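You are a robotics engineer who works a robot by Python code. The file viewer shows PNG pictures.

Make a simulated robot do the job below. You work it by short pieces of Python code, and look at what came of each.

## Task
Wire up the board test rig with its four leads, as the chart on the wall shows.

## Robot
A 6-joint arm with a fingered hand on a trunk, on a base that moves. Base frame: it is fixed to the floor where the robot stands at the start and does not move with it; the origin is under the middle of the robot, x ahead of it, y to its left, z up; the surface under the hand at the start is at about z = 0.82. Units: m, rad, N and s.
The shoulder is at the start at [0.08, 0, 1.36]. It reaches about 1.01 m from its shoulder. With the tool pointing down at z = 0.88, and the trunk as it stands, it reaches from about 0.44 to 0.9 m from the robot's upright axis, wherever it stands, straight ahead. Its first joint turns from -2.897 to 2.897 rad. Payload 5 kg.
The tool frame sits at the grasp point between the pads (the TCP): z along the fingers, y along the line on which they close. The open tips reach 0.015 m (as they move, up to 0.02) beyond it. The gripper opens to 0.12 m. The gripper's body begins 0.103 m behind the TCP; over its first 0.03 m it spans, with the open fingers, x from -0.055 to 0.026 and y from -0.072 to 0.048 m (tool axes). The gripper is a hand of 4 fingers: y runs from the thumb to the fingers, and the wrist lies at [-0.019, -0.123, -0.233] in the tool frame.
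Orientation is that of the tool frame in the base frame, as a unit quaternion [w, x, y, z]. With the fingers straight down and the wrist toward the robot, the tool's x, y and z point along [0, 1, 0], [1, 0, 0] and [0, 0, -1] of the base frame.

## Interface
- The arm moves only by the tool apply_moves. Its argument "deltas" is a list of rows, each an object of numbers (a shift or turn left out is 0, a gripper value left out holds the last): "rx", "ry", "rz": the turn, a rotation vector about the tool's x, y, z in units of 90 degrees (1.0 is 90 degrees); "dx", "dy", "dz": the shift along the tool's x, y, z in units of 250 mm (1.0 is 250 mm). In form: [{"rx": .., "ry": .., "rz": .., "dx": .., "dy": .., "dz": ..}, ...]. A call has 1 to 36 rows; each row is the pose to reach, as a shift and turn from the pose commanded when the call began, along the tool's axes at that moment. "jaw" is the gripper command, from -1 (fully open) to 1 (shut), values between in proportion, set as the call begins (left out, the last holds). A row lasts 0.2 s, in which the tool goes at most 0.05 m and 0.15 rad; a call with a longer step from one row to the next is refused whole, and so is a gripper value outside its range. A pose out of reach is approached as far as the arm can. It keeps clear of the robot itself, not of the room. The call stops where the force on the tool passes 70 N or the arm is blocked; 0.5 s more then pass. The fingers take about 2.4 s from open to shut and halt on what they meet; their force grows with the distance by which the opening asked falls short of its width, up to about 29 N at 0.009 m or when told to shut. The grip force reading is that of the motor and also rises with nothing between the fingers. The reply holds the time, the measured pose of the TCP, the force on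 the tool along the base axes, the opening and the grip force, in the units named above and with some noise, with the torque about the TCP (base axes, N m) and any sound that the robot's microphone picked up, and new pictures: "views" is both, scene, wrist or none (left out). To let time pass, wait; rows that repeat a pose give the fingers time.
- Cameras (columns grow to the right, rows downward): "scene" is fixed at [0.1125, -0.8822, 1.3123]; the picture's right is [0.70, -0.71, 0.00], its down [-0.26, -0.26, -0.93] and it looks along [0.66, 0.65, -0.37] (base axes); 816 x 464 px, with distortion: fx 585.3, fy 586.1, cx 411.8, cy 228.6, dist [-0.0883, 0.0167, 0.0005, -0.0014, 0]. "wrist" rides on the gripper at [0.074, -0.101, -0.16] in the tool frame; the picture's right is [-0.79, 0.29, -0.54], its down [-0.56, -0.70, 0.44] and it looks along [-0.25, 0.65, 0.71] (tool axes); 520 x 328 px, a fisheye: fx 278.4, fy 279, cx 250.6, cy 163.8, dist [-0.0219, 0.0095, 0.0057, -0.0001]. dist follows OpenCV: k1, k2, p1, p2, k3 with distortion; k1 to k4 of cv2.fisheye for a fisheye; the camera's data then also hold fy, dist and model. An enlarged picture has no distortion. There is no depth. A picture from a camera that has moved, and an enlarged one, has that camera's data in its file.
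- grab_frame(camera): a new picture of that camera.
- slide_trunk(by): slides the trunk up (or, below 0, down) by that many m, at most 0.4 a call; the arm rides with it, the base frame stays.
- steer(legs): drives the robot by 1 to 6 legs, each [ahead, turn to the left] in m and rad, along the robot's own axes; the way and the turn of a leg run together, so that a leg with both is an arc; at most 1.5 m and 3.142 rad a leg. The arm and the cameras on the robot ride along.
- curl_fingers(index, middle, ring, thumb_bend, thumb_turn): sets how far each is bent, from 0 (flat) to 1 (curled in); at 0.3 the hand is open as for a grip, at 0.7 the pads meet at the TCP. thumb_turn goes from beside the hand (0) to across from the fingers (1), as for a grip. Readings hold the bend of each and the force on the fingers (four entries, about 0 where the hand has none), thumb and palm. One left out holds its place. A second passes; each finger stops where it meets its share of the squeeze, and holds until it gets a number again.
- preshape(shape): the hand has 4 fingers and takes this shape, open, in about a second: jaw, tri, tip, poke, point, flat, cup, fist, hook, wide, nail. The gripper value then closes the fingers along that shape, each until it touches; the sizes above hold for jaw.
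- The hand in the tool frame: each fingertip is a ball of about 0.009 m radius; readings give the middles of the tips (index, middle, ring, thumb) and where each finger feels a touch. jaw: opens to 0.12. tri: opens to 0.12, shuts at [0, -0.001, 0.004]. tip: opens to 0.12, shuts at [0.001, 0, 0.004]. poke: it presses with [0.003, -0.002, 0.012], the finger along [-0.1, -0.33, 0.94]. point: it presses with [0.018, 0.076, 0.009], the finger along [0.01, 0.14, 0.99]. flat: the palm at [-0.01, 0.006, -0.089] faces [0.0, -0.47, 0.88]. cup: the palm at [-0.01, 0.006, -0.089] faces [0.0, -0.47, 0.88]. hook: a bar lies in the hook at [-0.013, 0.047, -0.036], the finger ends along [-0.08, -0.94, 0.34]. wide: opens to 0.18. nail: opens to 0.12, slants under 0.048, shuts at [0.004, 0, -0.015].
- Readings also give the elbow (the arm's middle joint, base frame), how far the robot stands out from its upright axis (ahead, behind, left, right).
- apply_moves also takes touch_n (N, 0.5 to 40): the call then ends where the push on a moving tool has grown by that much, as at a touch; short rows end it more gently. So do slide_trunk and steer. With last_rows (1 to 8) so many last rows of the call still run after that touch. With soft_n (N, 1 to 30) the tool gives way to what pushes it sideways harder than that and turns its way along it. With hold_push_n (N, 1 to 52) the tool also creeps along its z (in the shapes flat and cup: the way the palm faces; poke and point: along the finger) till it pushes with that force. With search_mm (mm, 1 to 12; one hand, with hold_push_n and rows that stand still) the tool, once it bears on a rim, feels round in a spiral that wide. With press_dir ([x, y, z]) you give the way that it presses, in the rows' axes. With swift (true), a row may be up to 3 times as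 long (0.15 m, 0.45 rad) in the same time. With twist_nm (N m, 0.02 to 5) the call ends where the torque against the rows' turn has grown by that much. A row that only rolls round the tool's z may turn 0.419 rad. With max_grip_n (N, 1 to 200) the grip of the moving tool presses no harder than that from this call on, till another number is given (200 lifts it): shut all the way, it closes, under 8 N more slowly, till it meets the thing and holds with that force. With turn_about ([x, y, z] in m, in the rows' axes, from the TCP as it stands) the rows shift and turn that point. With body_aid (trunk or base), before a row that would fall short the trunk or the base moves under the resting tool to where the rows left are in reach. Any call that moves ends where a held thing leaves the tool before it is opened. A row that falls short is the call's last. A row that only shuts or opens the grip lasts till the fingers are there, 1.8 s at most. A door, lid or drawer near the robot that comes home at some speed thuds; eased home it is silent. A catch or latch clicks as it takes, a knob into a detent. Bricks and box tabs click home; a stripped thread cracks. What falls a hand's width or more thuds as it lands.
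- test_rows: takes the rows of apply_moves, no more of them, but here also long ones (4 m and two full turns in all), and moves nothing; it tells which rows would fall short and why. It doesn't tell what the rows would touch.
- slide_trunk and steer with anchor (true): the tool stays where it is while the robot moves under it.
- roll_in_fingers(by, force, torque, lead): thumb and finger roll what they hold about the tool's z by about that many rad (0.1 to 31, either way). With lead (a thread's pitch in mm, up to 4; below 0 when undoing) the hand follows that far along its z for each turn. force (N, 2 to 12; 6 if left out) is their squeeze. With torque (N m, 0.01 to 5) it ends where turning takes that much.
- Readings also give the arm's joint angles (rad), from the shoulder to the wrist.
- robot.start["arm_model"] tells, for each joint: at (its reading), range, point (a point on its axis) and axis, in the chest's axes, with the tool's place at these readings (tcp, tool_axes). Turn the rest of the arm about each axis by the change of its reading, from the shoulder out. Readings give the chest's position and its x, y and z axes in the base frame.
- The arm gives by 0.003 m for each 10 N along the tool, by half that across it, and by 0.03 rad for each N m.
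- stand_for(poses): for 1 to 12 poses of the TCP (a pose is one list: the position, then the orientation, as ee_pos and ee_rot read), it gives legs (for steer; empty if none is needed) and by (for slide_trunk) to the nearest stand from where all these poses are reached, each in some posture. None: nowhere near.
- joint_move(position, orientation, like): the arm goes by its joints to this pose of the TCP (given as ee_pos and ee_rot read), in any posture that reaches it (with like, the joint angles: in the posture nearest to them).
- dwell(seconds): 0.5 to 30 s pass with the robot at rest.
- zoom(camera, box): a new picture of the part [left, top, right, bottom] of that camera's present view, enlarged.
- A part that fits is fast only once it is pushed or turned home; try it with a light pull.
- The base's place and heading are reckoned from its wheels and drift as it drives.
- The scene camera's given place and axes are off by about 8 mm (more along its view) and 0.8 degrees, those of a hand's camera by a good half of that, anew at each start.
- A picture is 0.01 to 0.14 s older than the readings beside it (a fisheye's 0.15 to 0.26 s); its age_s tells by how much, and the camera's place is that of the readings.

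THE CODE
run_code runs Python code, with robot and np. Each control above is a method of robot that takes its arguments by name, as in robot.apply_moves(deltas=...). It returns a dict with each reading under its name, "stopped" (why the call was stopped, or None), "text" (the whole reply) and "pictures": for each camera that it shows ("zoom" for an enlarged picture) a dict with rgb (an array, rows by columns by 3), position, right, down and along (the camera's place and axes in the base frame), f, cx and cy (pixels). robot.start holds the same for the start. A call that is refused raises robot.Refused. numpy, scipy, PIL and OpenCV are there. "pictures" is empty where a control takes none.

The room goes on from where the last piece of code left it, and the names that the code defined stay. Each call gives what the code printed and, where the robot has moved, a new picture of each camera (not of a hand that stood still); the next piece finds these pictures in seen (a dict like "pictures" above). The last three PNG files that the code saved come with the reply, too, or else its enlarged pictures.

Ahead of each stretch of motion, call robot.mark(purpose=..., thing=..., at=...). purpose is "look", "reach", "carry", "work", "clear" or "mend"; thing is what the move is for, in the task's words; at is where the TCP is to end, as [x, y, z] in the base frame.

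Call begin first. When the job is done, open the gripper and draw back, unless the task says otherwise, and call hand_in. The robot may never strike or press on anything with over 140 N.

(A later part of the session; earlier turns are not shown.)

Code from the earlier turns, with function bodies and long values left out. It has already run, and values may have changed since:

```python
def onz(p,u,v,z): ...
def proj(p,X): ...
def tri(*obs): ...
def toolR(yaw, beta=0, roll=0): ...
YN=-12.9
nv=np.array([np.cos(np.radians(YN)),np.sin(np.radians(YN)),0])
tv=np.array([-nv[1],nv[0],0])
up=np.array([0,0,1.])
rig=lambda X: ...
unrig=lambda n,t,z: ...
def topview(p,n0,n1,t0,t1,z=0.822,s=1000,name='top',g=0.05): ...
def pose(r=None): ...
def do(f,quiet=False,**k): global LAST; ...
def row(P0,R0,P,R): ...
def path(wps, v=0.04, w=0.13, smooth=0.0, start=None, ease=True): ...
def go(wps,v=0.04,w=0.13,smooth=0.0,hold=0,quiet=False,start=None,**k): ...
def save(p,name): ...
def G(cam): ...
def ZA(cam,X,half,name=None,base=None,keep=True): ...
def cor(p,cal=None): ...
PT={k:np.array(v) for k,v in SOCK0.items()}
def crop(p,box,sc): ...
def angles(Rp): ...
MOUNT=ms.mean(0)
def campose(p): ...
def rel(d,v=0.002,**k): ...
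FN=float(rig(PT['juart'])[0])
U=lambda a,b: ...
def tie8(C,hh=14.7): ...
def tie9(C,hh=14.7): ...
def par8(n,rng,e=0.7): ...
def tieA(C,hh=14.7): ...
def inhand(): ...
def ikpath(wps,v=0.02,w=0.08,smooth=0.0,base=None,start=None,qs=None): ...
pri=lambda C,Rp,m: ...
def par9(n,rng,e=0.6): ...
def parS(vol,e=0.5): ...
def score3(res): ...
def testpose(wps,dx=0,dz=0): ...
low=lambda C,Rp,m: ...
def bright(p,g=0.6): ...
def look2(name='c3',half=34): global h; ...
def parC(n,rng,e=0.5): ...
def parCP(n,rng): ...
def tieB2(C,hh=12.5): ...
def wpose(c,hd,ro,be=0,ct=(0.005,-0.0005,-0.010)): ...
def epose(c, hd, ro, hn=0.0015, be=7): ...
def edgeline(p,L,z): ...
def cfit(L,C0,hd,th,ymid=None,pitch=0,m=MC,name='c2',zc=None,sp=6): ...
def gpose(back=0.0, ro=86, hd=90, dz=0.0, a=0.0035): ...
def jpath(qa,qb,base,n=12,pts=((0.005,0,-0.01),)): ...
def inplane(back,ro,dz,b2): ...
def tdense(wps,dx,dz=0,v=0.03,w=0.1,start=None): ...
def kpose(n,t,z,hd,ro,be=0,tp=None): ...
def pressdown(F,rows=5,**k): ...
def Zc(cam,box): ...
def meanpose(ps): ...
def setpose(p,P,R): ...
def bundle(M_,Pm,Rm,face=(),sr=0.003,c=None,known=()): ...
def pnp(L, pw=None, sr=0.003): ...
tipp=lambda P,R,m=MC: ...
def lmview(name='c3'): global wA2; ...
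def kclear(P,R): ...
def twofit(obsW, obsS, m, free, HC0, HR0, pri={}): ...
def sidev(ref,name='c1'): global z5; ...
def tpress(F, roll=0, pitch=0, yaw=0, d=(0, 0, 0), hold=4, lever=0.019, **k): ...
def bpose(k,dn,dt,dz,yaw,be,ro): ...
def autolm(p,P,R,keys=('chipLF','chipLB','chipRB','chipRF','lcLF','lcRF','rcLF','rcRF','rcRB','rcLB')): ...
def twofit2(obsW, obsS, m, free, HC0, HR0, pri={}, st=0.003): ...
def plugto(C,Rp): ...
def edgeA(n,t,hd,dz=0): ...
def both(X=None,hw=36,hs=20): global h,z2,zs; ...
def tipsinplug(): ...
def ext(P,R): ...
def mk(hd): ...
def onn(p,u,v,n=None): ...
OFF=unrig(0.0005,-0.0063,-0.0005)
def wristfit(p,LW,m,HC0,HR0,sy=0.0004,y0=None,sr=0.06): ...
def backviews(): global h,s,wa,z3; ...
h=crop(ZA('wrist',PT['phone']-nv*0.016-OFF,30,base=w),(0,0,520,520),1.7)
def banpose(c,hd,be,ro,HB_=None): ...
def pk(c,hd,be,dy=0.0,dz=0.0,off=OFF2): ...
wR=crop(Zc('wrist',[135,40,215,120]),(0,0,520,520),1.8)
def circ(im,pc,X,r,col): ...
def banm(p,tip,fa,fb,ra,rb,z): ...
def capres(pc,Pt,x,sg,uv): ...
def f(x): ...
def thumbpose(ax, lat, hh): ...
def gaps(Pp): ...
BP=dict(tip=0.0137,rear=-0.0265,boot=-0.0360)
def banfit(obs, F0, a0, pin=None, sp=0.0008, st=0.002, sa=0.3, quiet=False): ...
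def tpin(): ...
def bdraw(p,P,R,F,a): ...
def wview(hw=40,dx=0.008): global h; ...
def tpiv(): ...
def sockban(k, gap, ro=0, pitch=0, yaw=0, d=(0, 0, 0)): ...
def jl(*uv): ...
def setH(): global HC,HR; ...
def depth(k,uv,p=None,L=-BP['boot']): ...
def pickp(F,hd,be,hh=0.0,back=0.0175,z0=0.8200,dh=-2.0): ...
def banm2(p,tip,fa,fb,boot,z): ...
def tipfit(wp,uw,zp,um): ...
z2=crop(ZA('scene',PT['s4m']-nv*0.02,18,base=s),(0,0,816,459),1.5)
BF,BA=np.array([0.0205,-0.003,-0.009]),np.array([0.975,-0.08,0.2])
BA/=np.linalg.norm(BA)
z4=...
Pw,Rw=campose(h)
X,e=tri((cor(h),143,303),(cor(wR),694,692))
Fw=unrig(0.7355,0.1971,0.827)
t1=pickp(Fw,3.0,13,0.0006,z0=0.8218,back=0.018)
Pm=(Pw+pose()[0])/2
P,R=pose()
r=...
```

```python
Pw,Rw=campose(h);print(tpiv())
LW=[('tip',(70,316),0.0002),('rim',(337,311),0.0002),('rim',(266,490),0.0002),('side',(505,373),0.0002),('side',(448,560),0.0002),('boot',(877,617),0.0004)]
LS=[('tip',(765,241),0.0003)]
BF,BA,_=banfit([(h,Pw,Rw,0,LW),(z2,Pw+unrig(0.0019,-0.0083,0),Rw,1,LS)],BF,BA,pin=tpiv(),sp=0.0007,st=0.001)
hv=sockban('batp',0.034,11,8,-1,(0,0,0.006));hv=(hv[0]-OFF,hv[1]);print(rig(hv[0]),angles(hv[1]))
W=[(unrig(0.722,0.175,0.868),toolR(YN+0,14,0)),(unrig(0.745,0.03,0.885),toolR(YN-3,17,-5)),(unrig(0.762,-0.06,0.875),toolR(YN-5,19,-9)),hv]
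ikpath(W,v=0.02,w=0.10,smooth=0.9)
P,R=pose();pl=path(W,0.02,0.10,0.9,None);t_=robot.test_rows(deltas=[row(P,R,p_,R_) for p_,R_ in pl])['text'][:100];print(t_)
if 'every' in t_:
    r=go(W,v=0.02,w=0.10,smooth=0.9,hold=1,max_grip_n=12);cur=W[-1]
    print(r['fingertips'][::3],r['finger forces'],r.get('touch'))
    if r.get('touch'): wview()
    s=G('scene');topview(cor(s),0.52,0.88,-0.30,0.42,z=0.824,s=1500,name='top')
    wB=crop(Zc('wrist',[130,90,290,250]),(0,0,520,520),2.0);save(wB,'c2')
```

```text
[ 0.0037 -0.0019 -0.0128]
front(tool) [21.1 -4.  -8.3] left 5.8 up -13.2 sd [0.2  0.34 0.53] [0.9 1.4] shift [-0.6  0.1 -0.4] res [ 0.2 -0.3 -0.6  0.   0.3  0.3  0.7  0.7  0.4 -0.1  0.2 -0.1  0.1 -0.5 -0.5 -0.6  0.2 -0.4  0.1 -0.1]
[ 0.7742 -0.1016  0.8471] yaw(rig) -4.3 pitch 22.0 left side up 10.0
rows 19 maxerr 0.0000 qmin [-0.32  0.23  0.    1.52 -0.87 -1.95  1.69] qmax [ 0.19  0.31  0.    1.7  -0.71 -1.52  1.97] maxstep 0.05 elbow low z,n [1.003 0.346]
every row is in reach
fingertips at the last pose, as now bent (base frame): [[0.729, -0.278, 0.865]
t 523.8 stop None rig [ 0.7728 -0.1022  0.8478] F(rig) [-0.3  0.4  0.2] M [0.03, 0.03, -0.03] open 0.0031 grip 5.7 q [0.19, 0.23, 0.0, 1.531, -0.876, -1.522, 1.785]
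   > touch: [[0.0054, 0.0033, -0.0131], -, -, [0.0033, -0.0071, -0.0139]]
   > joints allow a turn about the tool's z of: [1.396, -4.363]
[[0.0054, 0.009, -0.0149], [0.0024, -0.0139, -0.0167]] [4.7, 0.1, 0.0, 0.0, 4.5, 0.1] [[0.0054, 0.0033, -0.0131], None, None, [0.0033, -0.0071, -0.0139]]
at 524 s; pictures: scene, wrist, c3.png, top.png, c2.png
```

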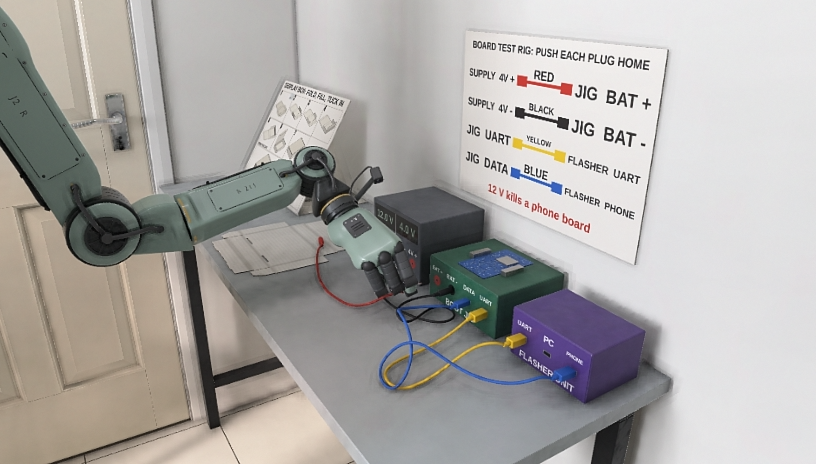

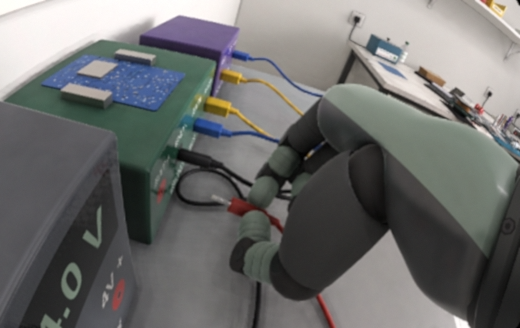

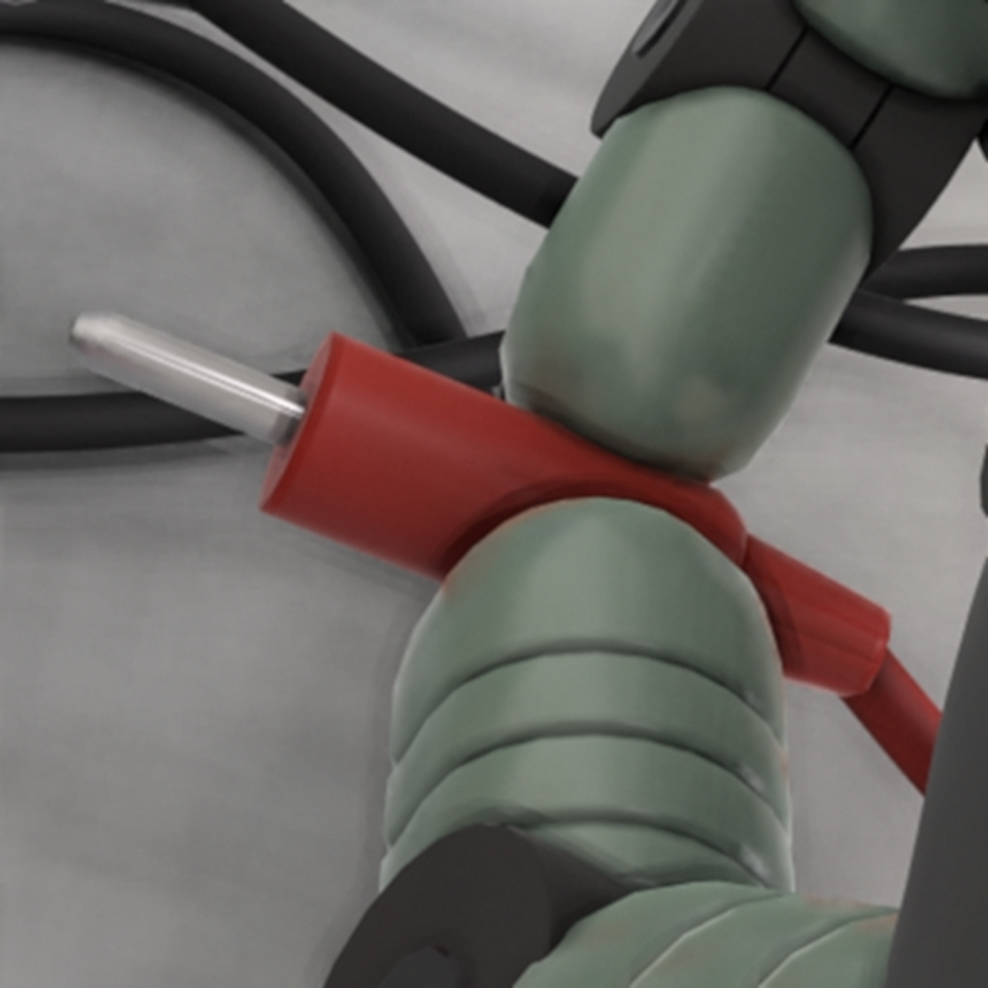

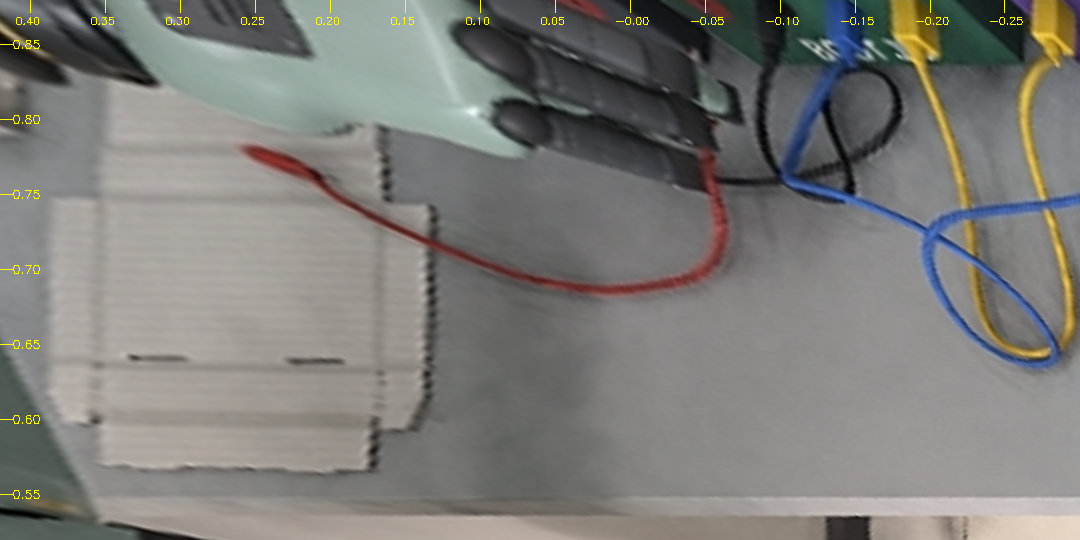

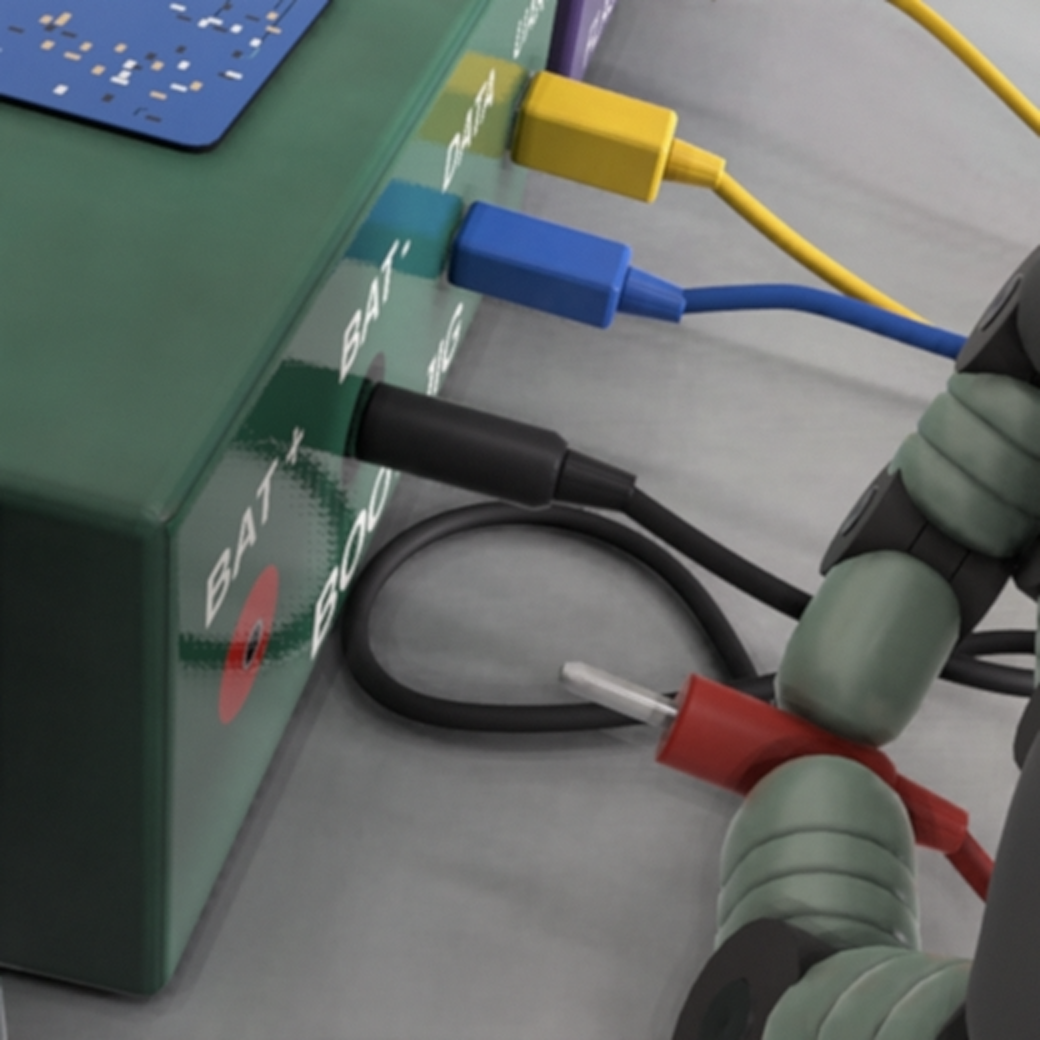

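```python
hC=h
lmview('c2')
z2=crop(ZA('scene',PT['batp']-nv*0.05,26,base=s),(0,0,816,459),1.5);save(z2,'c1')
```

```text
at 524 s; pictures: c2.png, c1.png
```

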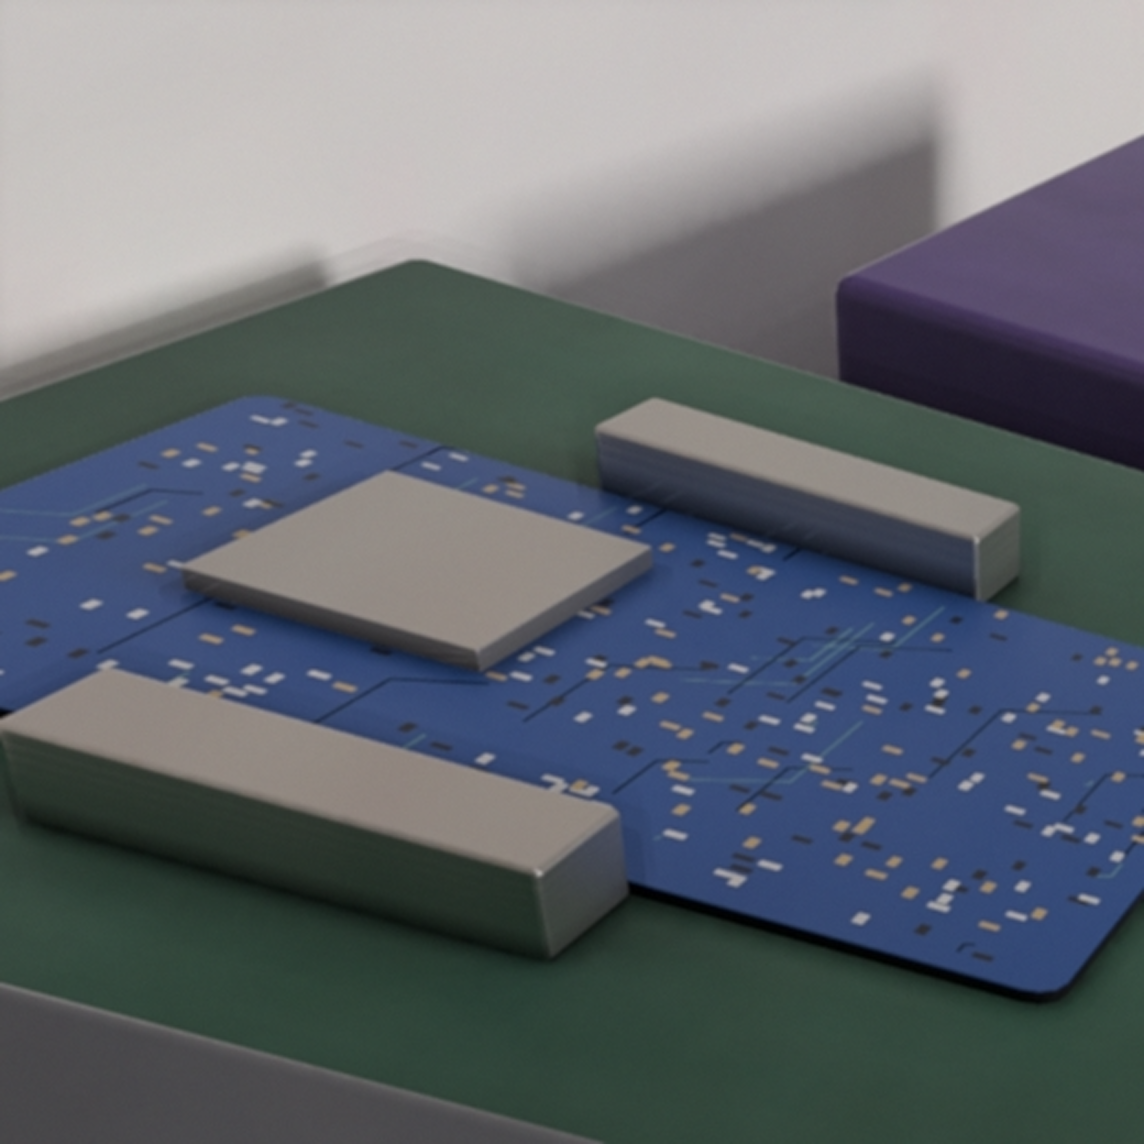

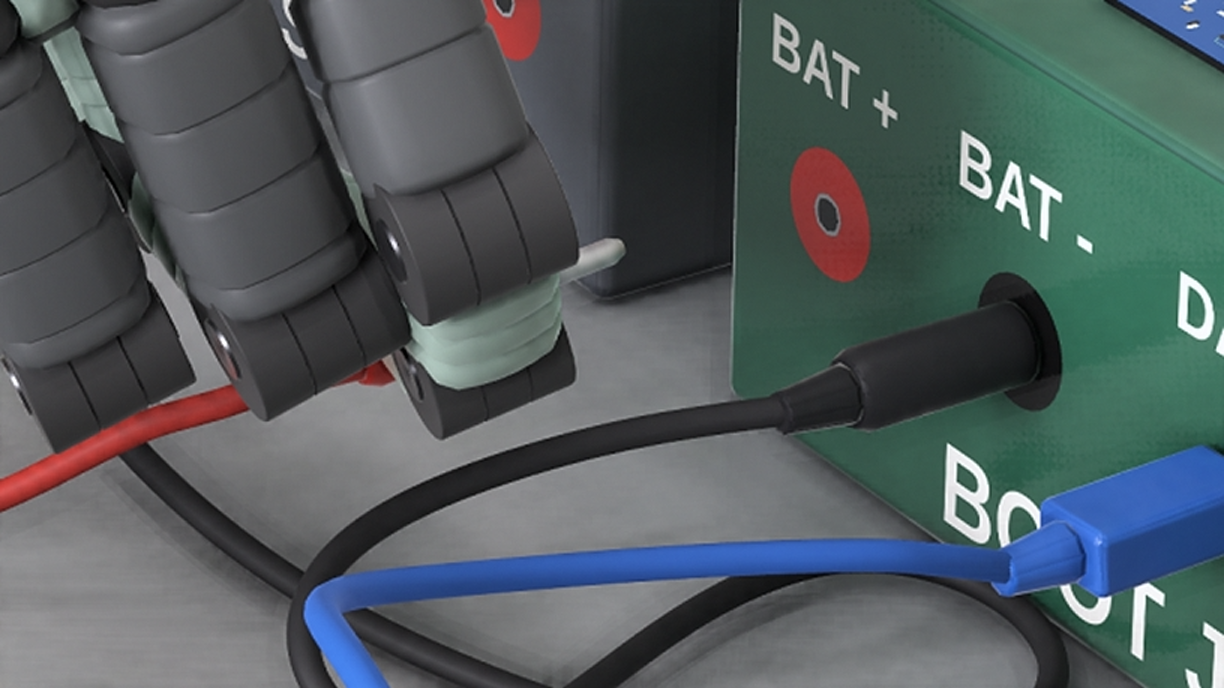

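```python
Lm=jl((479,650),(184,567),(389,471),(650,547),(539,874),(616,808),(977,539),(1018,506),(656,398),(597,428))
print(rig(onn(z2,828,215,n=FN)),rig(PT['batp']))
Pb,Rb_=pnp(Lm+[(PT['batp'],wB,(253,645)),('bLT',wB,(618,284)),('bRT',wB,(628,246))],sr=0.003)
hT=setpose(hC,Pb,Rb_)
X,e=tri((cor(hT),73,329),(cor(z2),623,246));print('tip tri',rig(X),e,(rig(X-PT['batp'])*1000).round(1))
LW=[('tip',(73,329),0.0002),('rim',(333,333),0.0002),('rim',(261,508),0.0002),('side',(498,398),0.0002),('side',(438,581),0.0002),('boot',(872,653),0.0004)]
LS=[('tip',(623,246),0.0002),('pin',(582,247),0.0003),('pin',(580,278),0.0003)]
F_,A_,sh=banfit([(hT,Pb,Rb_,0,LW),(z2,Pb,Rb_,1,LS)],BF,BA,pin=np.array([0.004,-0.0019,-0.0128]),sp=0.0006,sa=0.1,st=0.0003)
tipw=Pb+Rb_@(F_+A_*BP['tip']);print('tip - socket',(rig(tipw-PT['batp'])*1000).round(1),angles(np.c_[Rb_@A_,Rb_[:,1],Rb_[:,2]]))
BF,BA=F_,A_
for ro in (10,13,16):
    p_,R_=sockban('batp',-0.0137,ro,0,-1);kn=rig(p_+R_@[0.005,0.029,-0.0185]);kn2=rig(p_+R_@[0.005,0.036,-0.0185])
    print(ro,rig(p_),angles(R_),'idx knuckle gap',[round((np.hypot(k[1]+0.146,k[2]-0.8573)-0.0153)*1000,1) for k in (kn,kn2)],'corner',rig(p_+R_@[0.026,-0.072,-0.103]),'cam',rig(p_+R_@MOUNT[:3]),'thumb kn',rig(p_+R_@[0,-0.04,-0.024]))
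```

```text
[ 0.8395 -0.1041  0.8572] [ 0.8394 -0.1039  0.8573]
off(rig) mm [ 1.13 -6.33 -0.65] rot [-0.04 -0.25 -0.29] sd [0.15 0.31 0.29] res [ 0.1  0.3 -0.9  1.3  0.9  0.7  0.8 -0.1  1.4 -1.3  1.7  0.2  0.1 -1.3  1.1 -0.8 -0.6 -0.3 -0.7  0.1 -2.6  1.6 -1.1 -0.   0.2 -0.1]
tip tri [ 0.8051 -0.1069  0.8629] [0.0001, 0.0001] [-34.3  -3.    5.6]
front(tool) [20.9 -3.1 -7.1] left 2.6 up -15.6 sd [0.13 0.17 0.24] [0.6 0.9] shift [ 0.1 -0.1 -0.1] res [-0.7 -0.3  0.1 -0.4  0.1  0.2  0.2  0.4  1.   0.2 -0.1  0.4 -0.4  0.6  0.1 -1.6 -0.6  0.2 -0.4 -0.2 -0.5 -0.4]
tip - socket [-34.3  -2.9   5.6] yaw(rig) -4.8 pitch 6.6 left side up 10.3
10 [ 0.8209 -0.1077  0.8454] yaw(rig) -0.8 pitch 15.8 left side up 10.0 idx knuckle gap [np.float64(2.5), np.float64(-0.7)] corner [ 0.8231 -0.0183  0.9375] cam [0.8555 0.0203 0.9995] thumb kn [ 0.817  -0.064   0.8612]
13 [ 0.8209 -0.1083  0.8457] yaw(rig) 0.1 pitch 15.8 left side up 13.0 idx knuckle gap [np.float64(4.1), np.float64(1.4)] corner [ 0.8232 -0.0142  0.9329] cam [0.8556 0.0275 0.9928] thumb kn [ 0.817  -0.0638  0.8591]
16 [ 0.8209 -0.1089  0.8459] yaw(rig) 0.9 pitch 15.7 left side up 16.0 idx knuckle gap [np.float64(5.6), np.float64(3.4)] corner [ 0.8232 -0.0104  0.9282] cam [0.8557 0.0344 0.9857] thumb kn [ 0.817  -0.0638  0.8571]
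at 524 s; pictures: none, as the robot has not moved
```

```python
t1=sockban('batp',0.005,15,0,-1.5)
r=go([t1],v=0.008,w=0.04,hold=1,start=(Pb,Rb_),touch_n=2.5);cur=t1
print(r['fingertips'][::3],r['finger forces'])
lmview('c2');wview(52,0.018)
s=G('scene');z2=crop(ZA('scene',PT['batp']-nv*0.025,20,base=s),(0,0,816,459),1.5);save(z2,'c1')
```

```text
t 525.5 stop None rig [ 0.8    -0.1025  0.846 ] F(rig) [ 0.2 -0.1  0.4] M [0.02, -0.03, -0.05] open 0.0031 grip 5.0 q [0.178, 0.335, 0.0, 1.367, -0.923, -1.524, 1.712]
   > touch: [[0.0054, 0.0024, -0.0137], -, -, [0.0034, -0.0069, -0.0128]]
   > joints allow a turn about the tool's z of: [1.396, -4.363]
[[0.0054, 0.009, -0.0149], [0.0024, -0.0139, -0.0167]] [4.7, 0.1, 0.1, 0.1, 4.4, 0.0]
at 526 s; pictures: scene, wrist, c2.png, c3.png, c1.png
```

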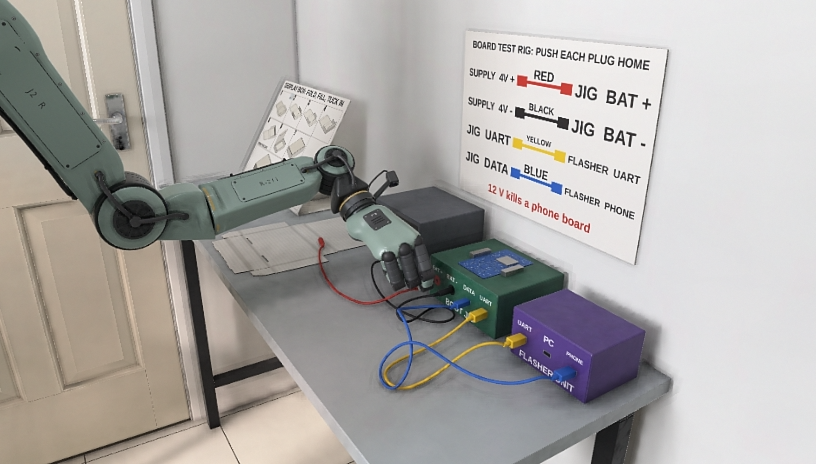

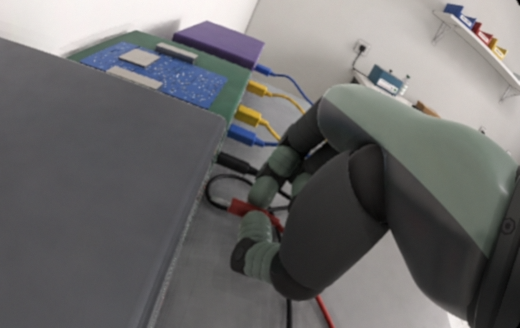

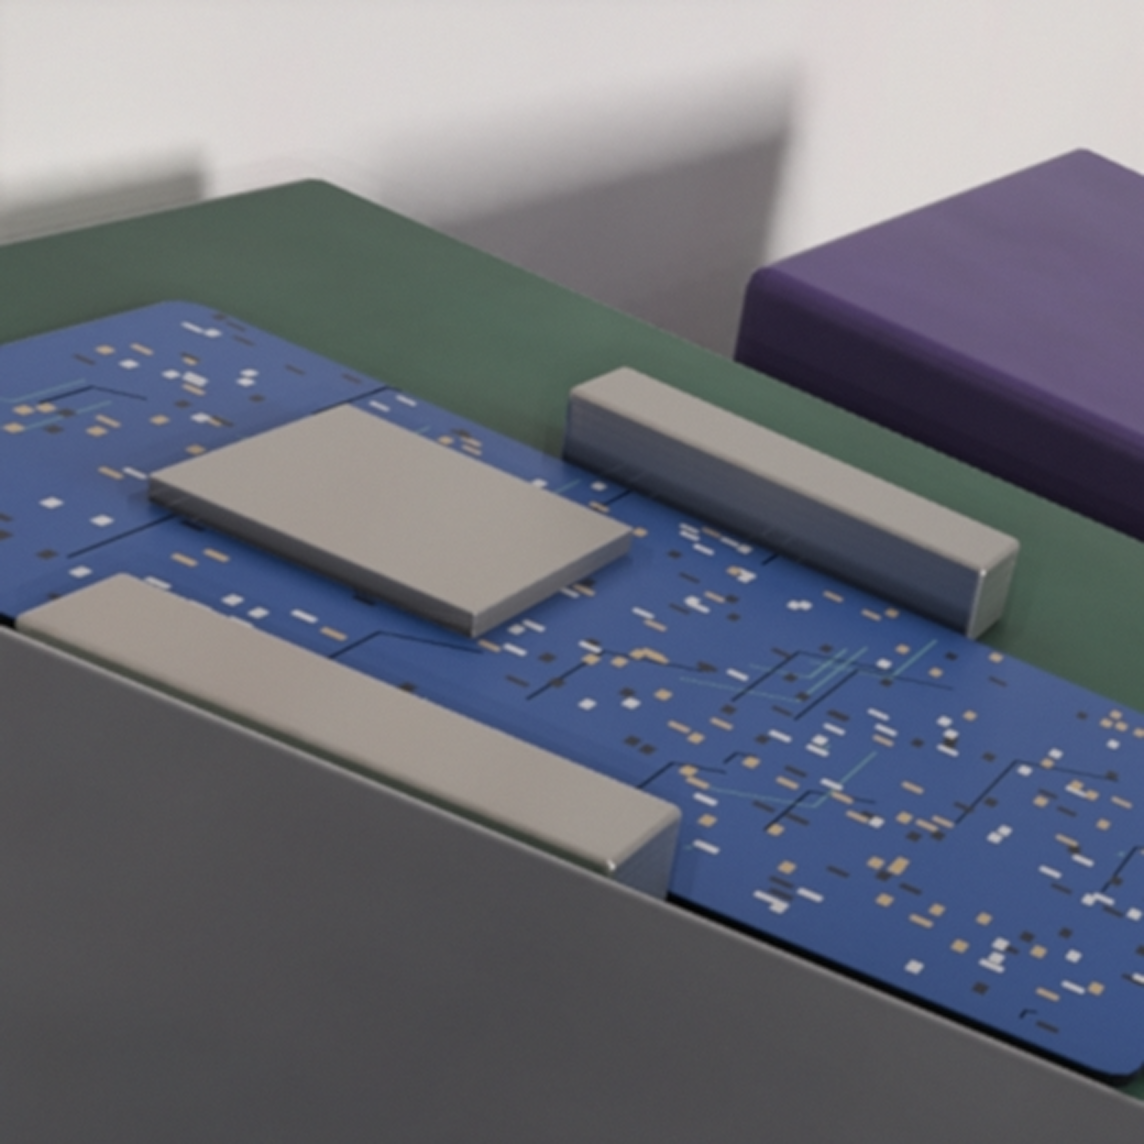

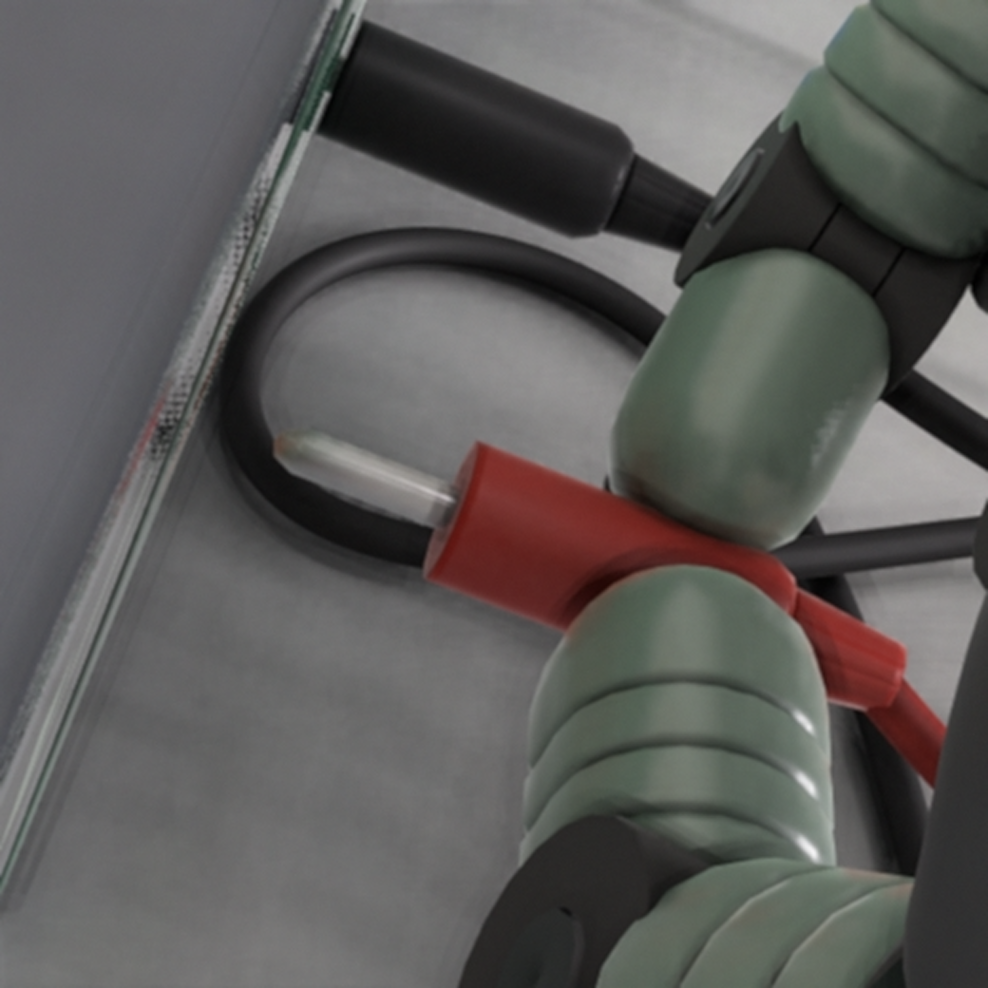

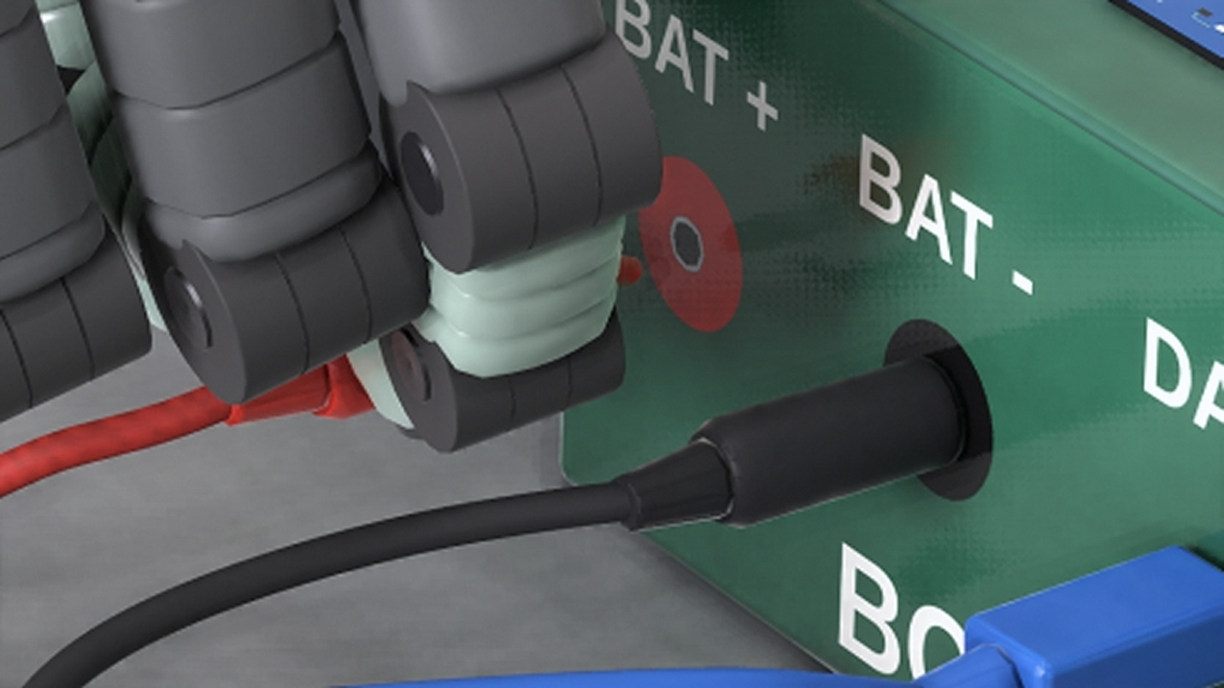

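```python
Lm=jl((474,614),(150,479),(348,405),(632,529),(611,865),(679,808),(983,573),(1018,542),(625,367),(571,391))
Pb,Rb_=pnp(Lm,sr=0.003)
wB=crop(Zc('wrist',[190,70,310,190]),(0,0,520,520),2.0);save(wB,'c2')
hT=setpose(h,Pb,Rb_)
X,e=tri((cor(hT),276,445),(cor(z2),640,268));print('tip tri',e,(rig(X-PT['batp'])*1000).round(1))
tipw=Pb+Rb_@(BF+BA*BP['tip']);print('model tip - socket',(rig(tipw-PT['batp'])*1000).round(1),proj(cor(hT),tipw),proj(cor(z2),tipw),proj(cor(z2),PT['batp']))
print('black rear rim check',proj(cor(hT),PT['batm']-nv*0.0008),proj(cor(hT),PT['batm']-nv*0.0268))
```

```text
off(rig) mm [-1.23 -5.38  0.16] rot [-0.04 -0.03 -0.05] sd [0.23 0.8  0.46] res [ 0.1  0.2 -0.2 -0.6  0.5  0.4  0.   0.3  0.1 -0.1 -0.3  0.6 -0.6 -1.   0.2  0.5  0.1  0.  -0.  -0.2]
tip tri [0.0008, 0.0008] [-6.6 -0.2 -1.3]
model tip - socket [-7.1  0.  -0.4] [278.5447 433.5614] [627.6347 263.1377] [686.1816 242.8444]
black rear rim check [329.9815  81.6131] [607.1956 192.5437]
at 526 s; pictures: c2.png
```

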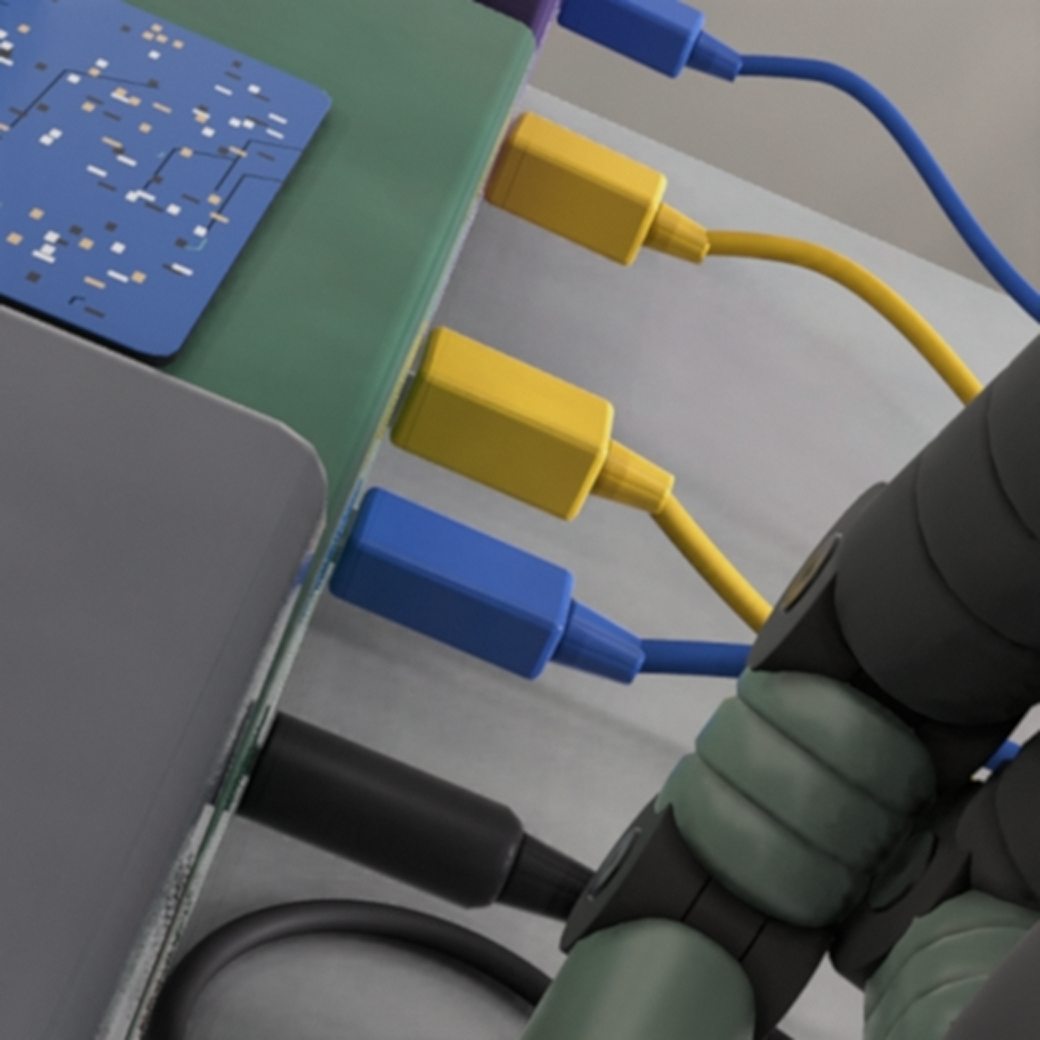

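```python
Pb,Rb_=pnp(Lm+[('bLT',wB,(558,629)),('bRT',wB,(571,573)),(PT['batm']-nv*0.0008,h,(340,78))],sr=0.003)
hT=setpose(h,Pb,Rb_)
X,e=tri((cor(hT),276,445),(cor(z2),640,268));d_=rig(X-PT['batp']);print('tip tri',e,(d_*1000).round(1))
if max(e)<0.0007 and abs(d_[1])<0.0025 and abs(d_[2])<0.0025:
    robot.mark(purpose='work',thing='red plug into JIG BAT+',at=[float(x) for x in sockban('batp',-0.0137,15,0,-1.5)[0]-OFF])
    corr=unrig(0,-d_[1],-d_[2]+0.0002)
    W=[(Pb+corr+nv*0.002,Rb_),(Pb+corr+nv*(0.008-d_[0]),Rb_)]
    r=go(W,v=0.0015,w=0.02,hold=1,start=(Pb,Rb_),touch_n=2.8)
    print(r['fingertips'][::3],r['finger forces'])
    wview(52,0.018)
    s=G('scene');z2=crop(ZA('scene',PT['batp']-nv*0.025,20,base=s),(0,0,816,459),1.5);save(z2,'c1')
```

```text
off(rig) mm [-0.65 -5.86 -0.61] rot [-0.06 -0.27 -0.11] sd [0.15 0.3  0.23] res [ 0.3  0.2 -0.5 -0.2  0.2  0.7  0.3  0.2  0.7 -0.3  0.3  0.3  0.1 -1.6  0.8 -0.1  0.1  0.  -0.1 -0.2  0.7 -2.5 -1.1  1.7 -1.7  1.7]
tip tri [0.0005, 0.0005] [-6.2 -0.  -1.4]
t 528.1 stop stopped in row 11: the force on the tool changed by as much as was asked; the commanded pose now lies on the row's line, as far along as the tool got rig [ 0.8103 -0.1035  0.8468] F(rig) [-0.5  0.8 -0.5] M [0.04, 0.0, -0.02] open 0.003 grip 8.5 q [0.18, 0.361, 0.0, 1.333, -0.923, -1.517, 1.719]
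   > touch: [[0.004, 0.0032, -0.0137], -, -, [0.0034, -0.007, -0.014]]
   > joints allow a turn about the tool's z of: [1.396, -4.363]
   > stopped in row 11: the force on the tool changed by as much as was asked; the commanded pose now lies on the row's line, as far along as the tool got
[[0.0054, 0.0096, -0.0148], [0.0024, -0.0139, -0.0167]] [6.6, 0.0, 0.1, 0.0, 7.4, 0.0]
at 528 s; pictures: scene, wrist, c3.png, c1.png
```

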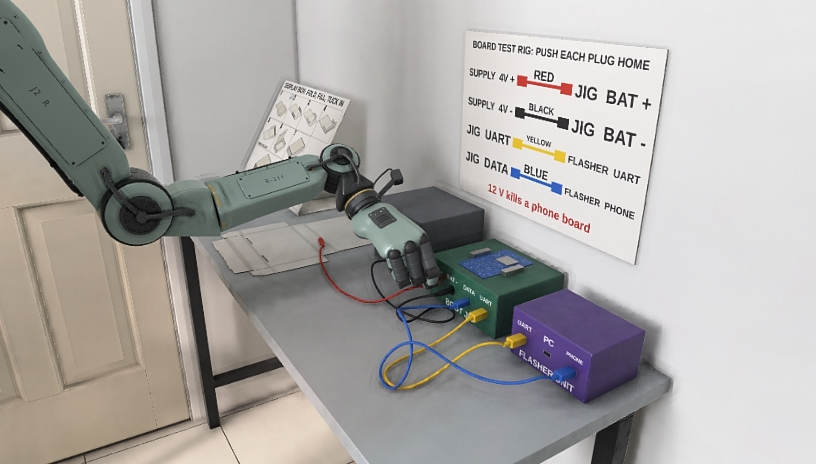

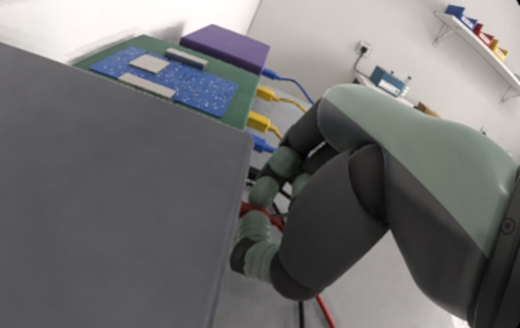

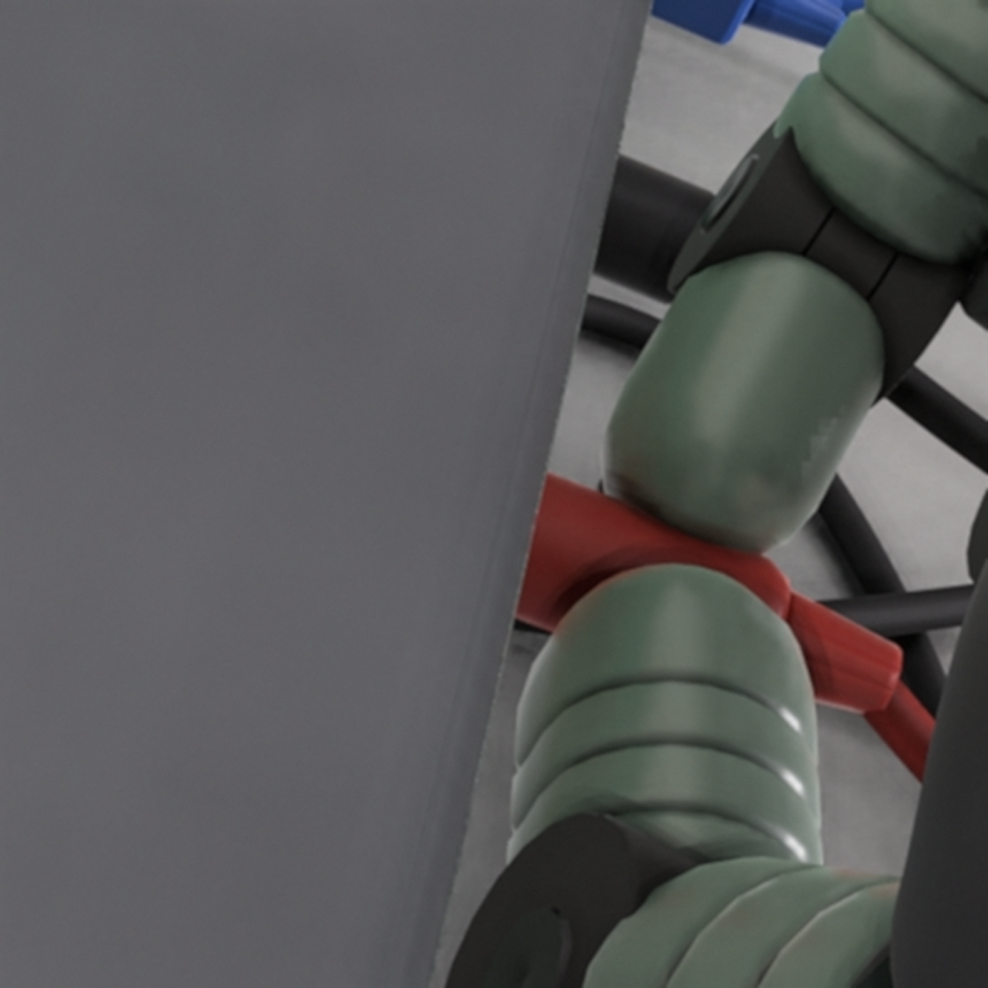

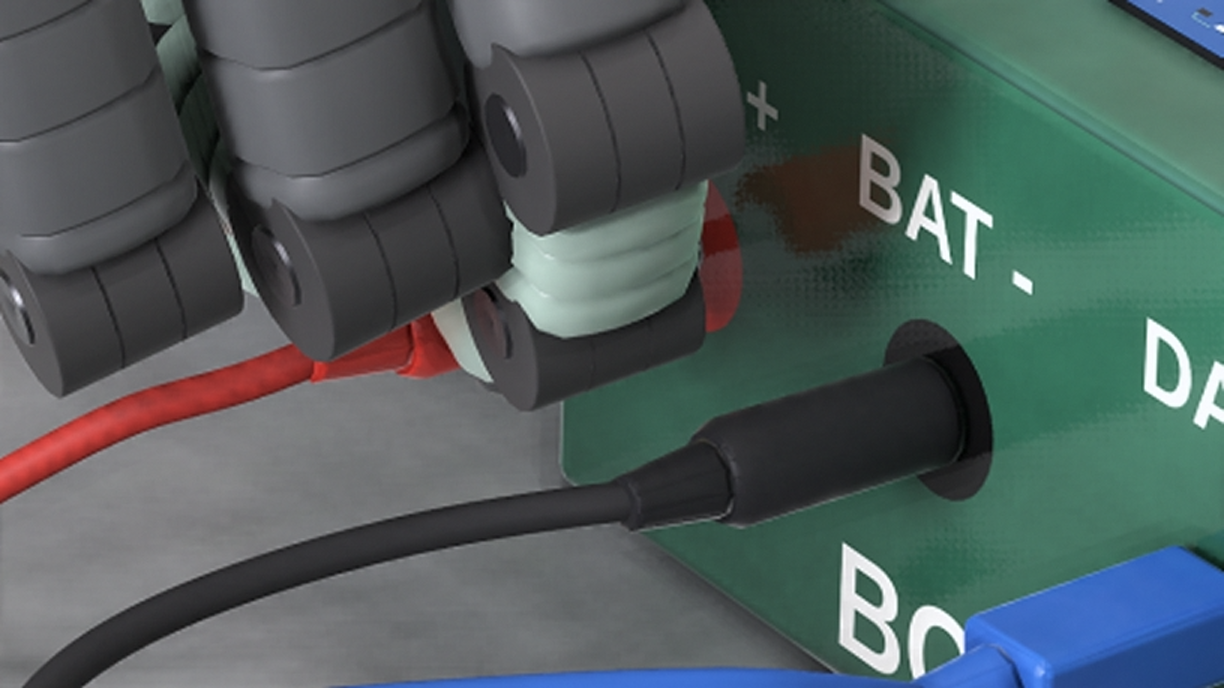

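```python
depth('batp',(310,356))
setH()
r=tpress(14,d=(0,0.0,-0.0004),hold=9,lever=0.010,max_grip_n=13)
s=G('scene');z2=crop(ZA('scene',PT['batp']-nv*0.025,20,base=s),(0,0,816,459),1.5);save(z2,'c1')
```

```text
gap 9.1 mm, boot off axis (as height) -0.6 mm
t 530.3 stop None rig [ 0.8186 -0.1024  0.8476] F(rig) [-11.4  -0.3   1.4] M [-0.05, -0.16, 0.04] open 0.0027 grip 12.9 q [0.18, 0.386, 0.0, 1.29, -0.925, -1.508, 1.735]
   > mean force: [-8.38, 1.77, 0.55]
   > touch: [[0.0048, 0.0026, -0.0131], -, -, [0.0039, -0.0065, -0.0116]]
   > joints allow a turn about the tool's z of: [1.396, -4.363]
moved [8.4 1.1 0.8] [11.5, 0.0, 0.0, 0.0, 11.4, 0.1] [[0.0063, 0.009, -0.014], [0.002, -0.0128, -0.0179]] [[0.0048, 0.0026, -0.0131], None, None, [0.0039, -0.0065, -0.0116]]
at 530 s; pictures: scene, wrist, c1.png
```

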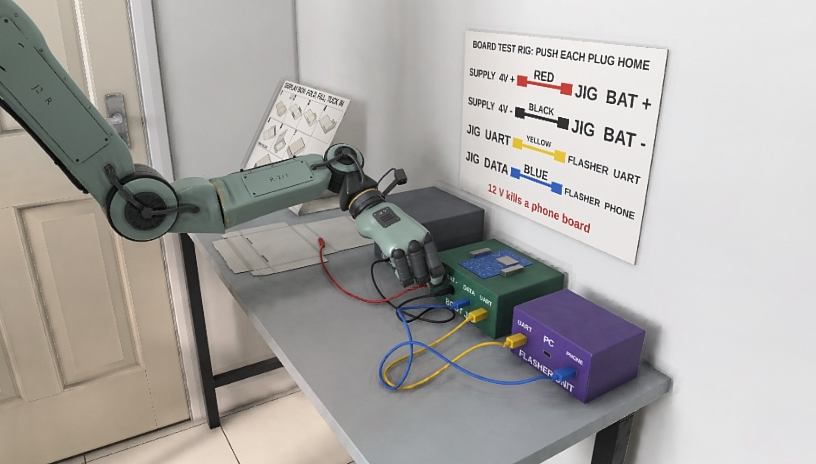

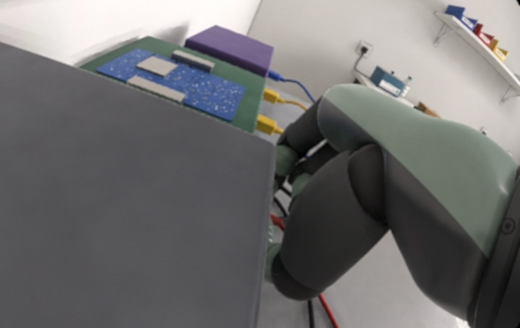

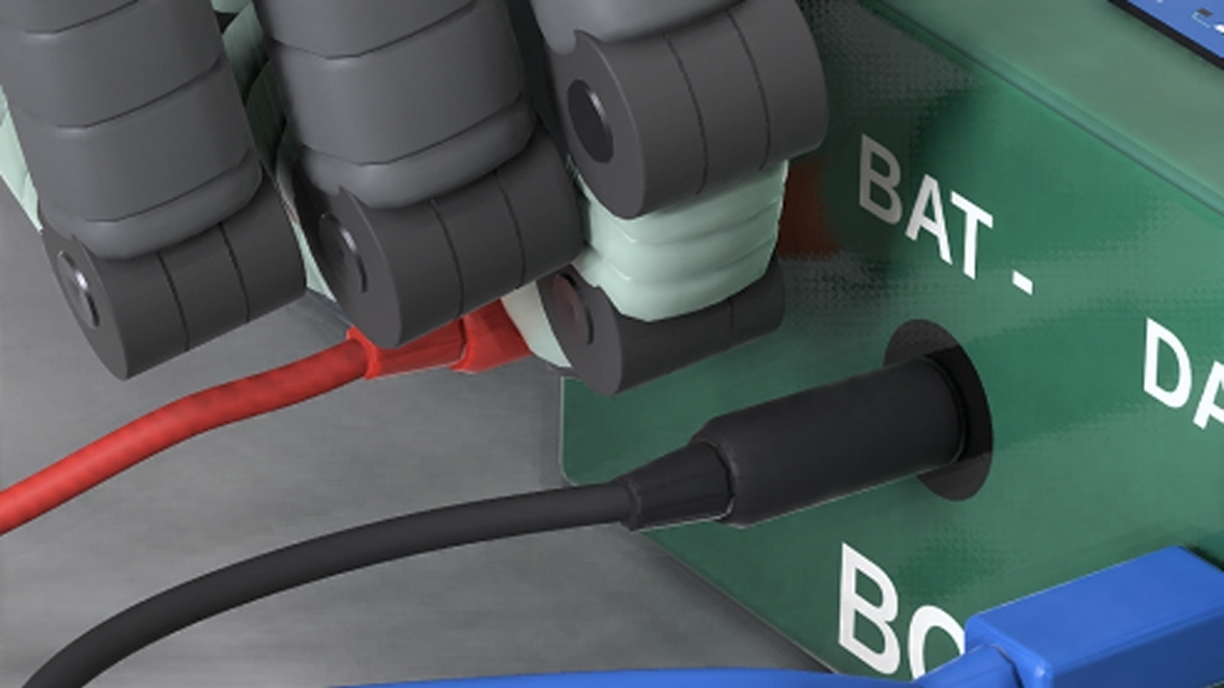

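```python
depth('batp',(363,352))
r=tpress(16,d=(0,0.0009,0.0005),hold=5,lever=0.006)
s=G('scene');z2=crop(ZA('scene',PT['batp']-nv*0.025,20,base=s),(0,0,816,459),1.5);save(z2,'c1')
```

```text
gap 2.8 mm, boot off axis (as height) -1.8 mm
t 531.8 stop None rig [ 0.8243 -0.1009  0.8468] F(rig) [-13.7  -0.4   2. ] M [-0.01, -0.12, 0.06] open 0.0028 grip 12.9 q [0.18, 0.403, 0.0, 1.265, -0.925, -1.504, 1.74]
   > mean force: [-10.91, 1.55, 1.05]
   > touch: [[0.0037, 0.0027, -0.012], -, -, [0.0033, -0.0069, -0.0114]]
   > joints allow a turn about the tool's z of: [1.396, -4.538]
   > heard: snap
moved [ 5.7  1.5 -0.8] [12.8, 0.1, 0.0, 0.1, 11.6, 0.0] [[0.0048, 0.0094, -0.0134], [0.002, -0.0128, -0.0179]] [[0.0037, 0.0027, -0.012], None, None, [0.0033, -0.0069, -0.0114]]
at 532 s; pictures: scene, wrist, c1.png
```

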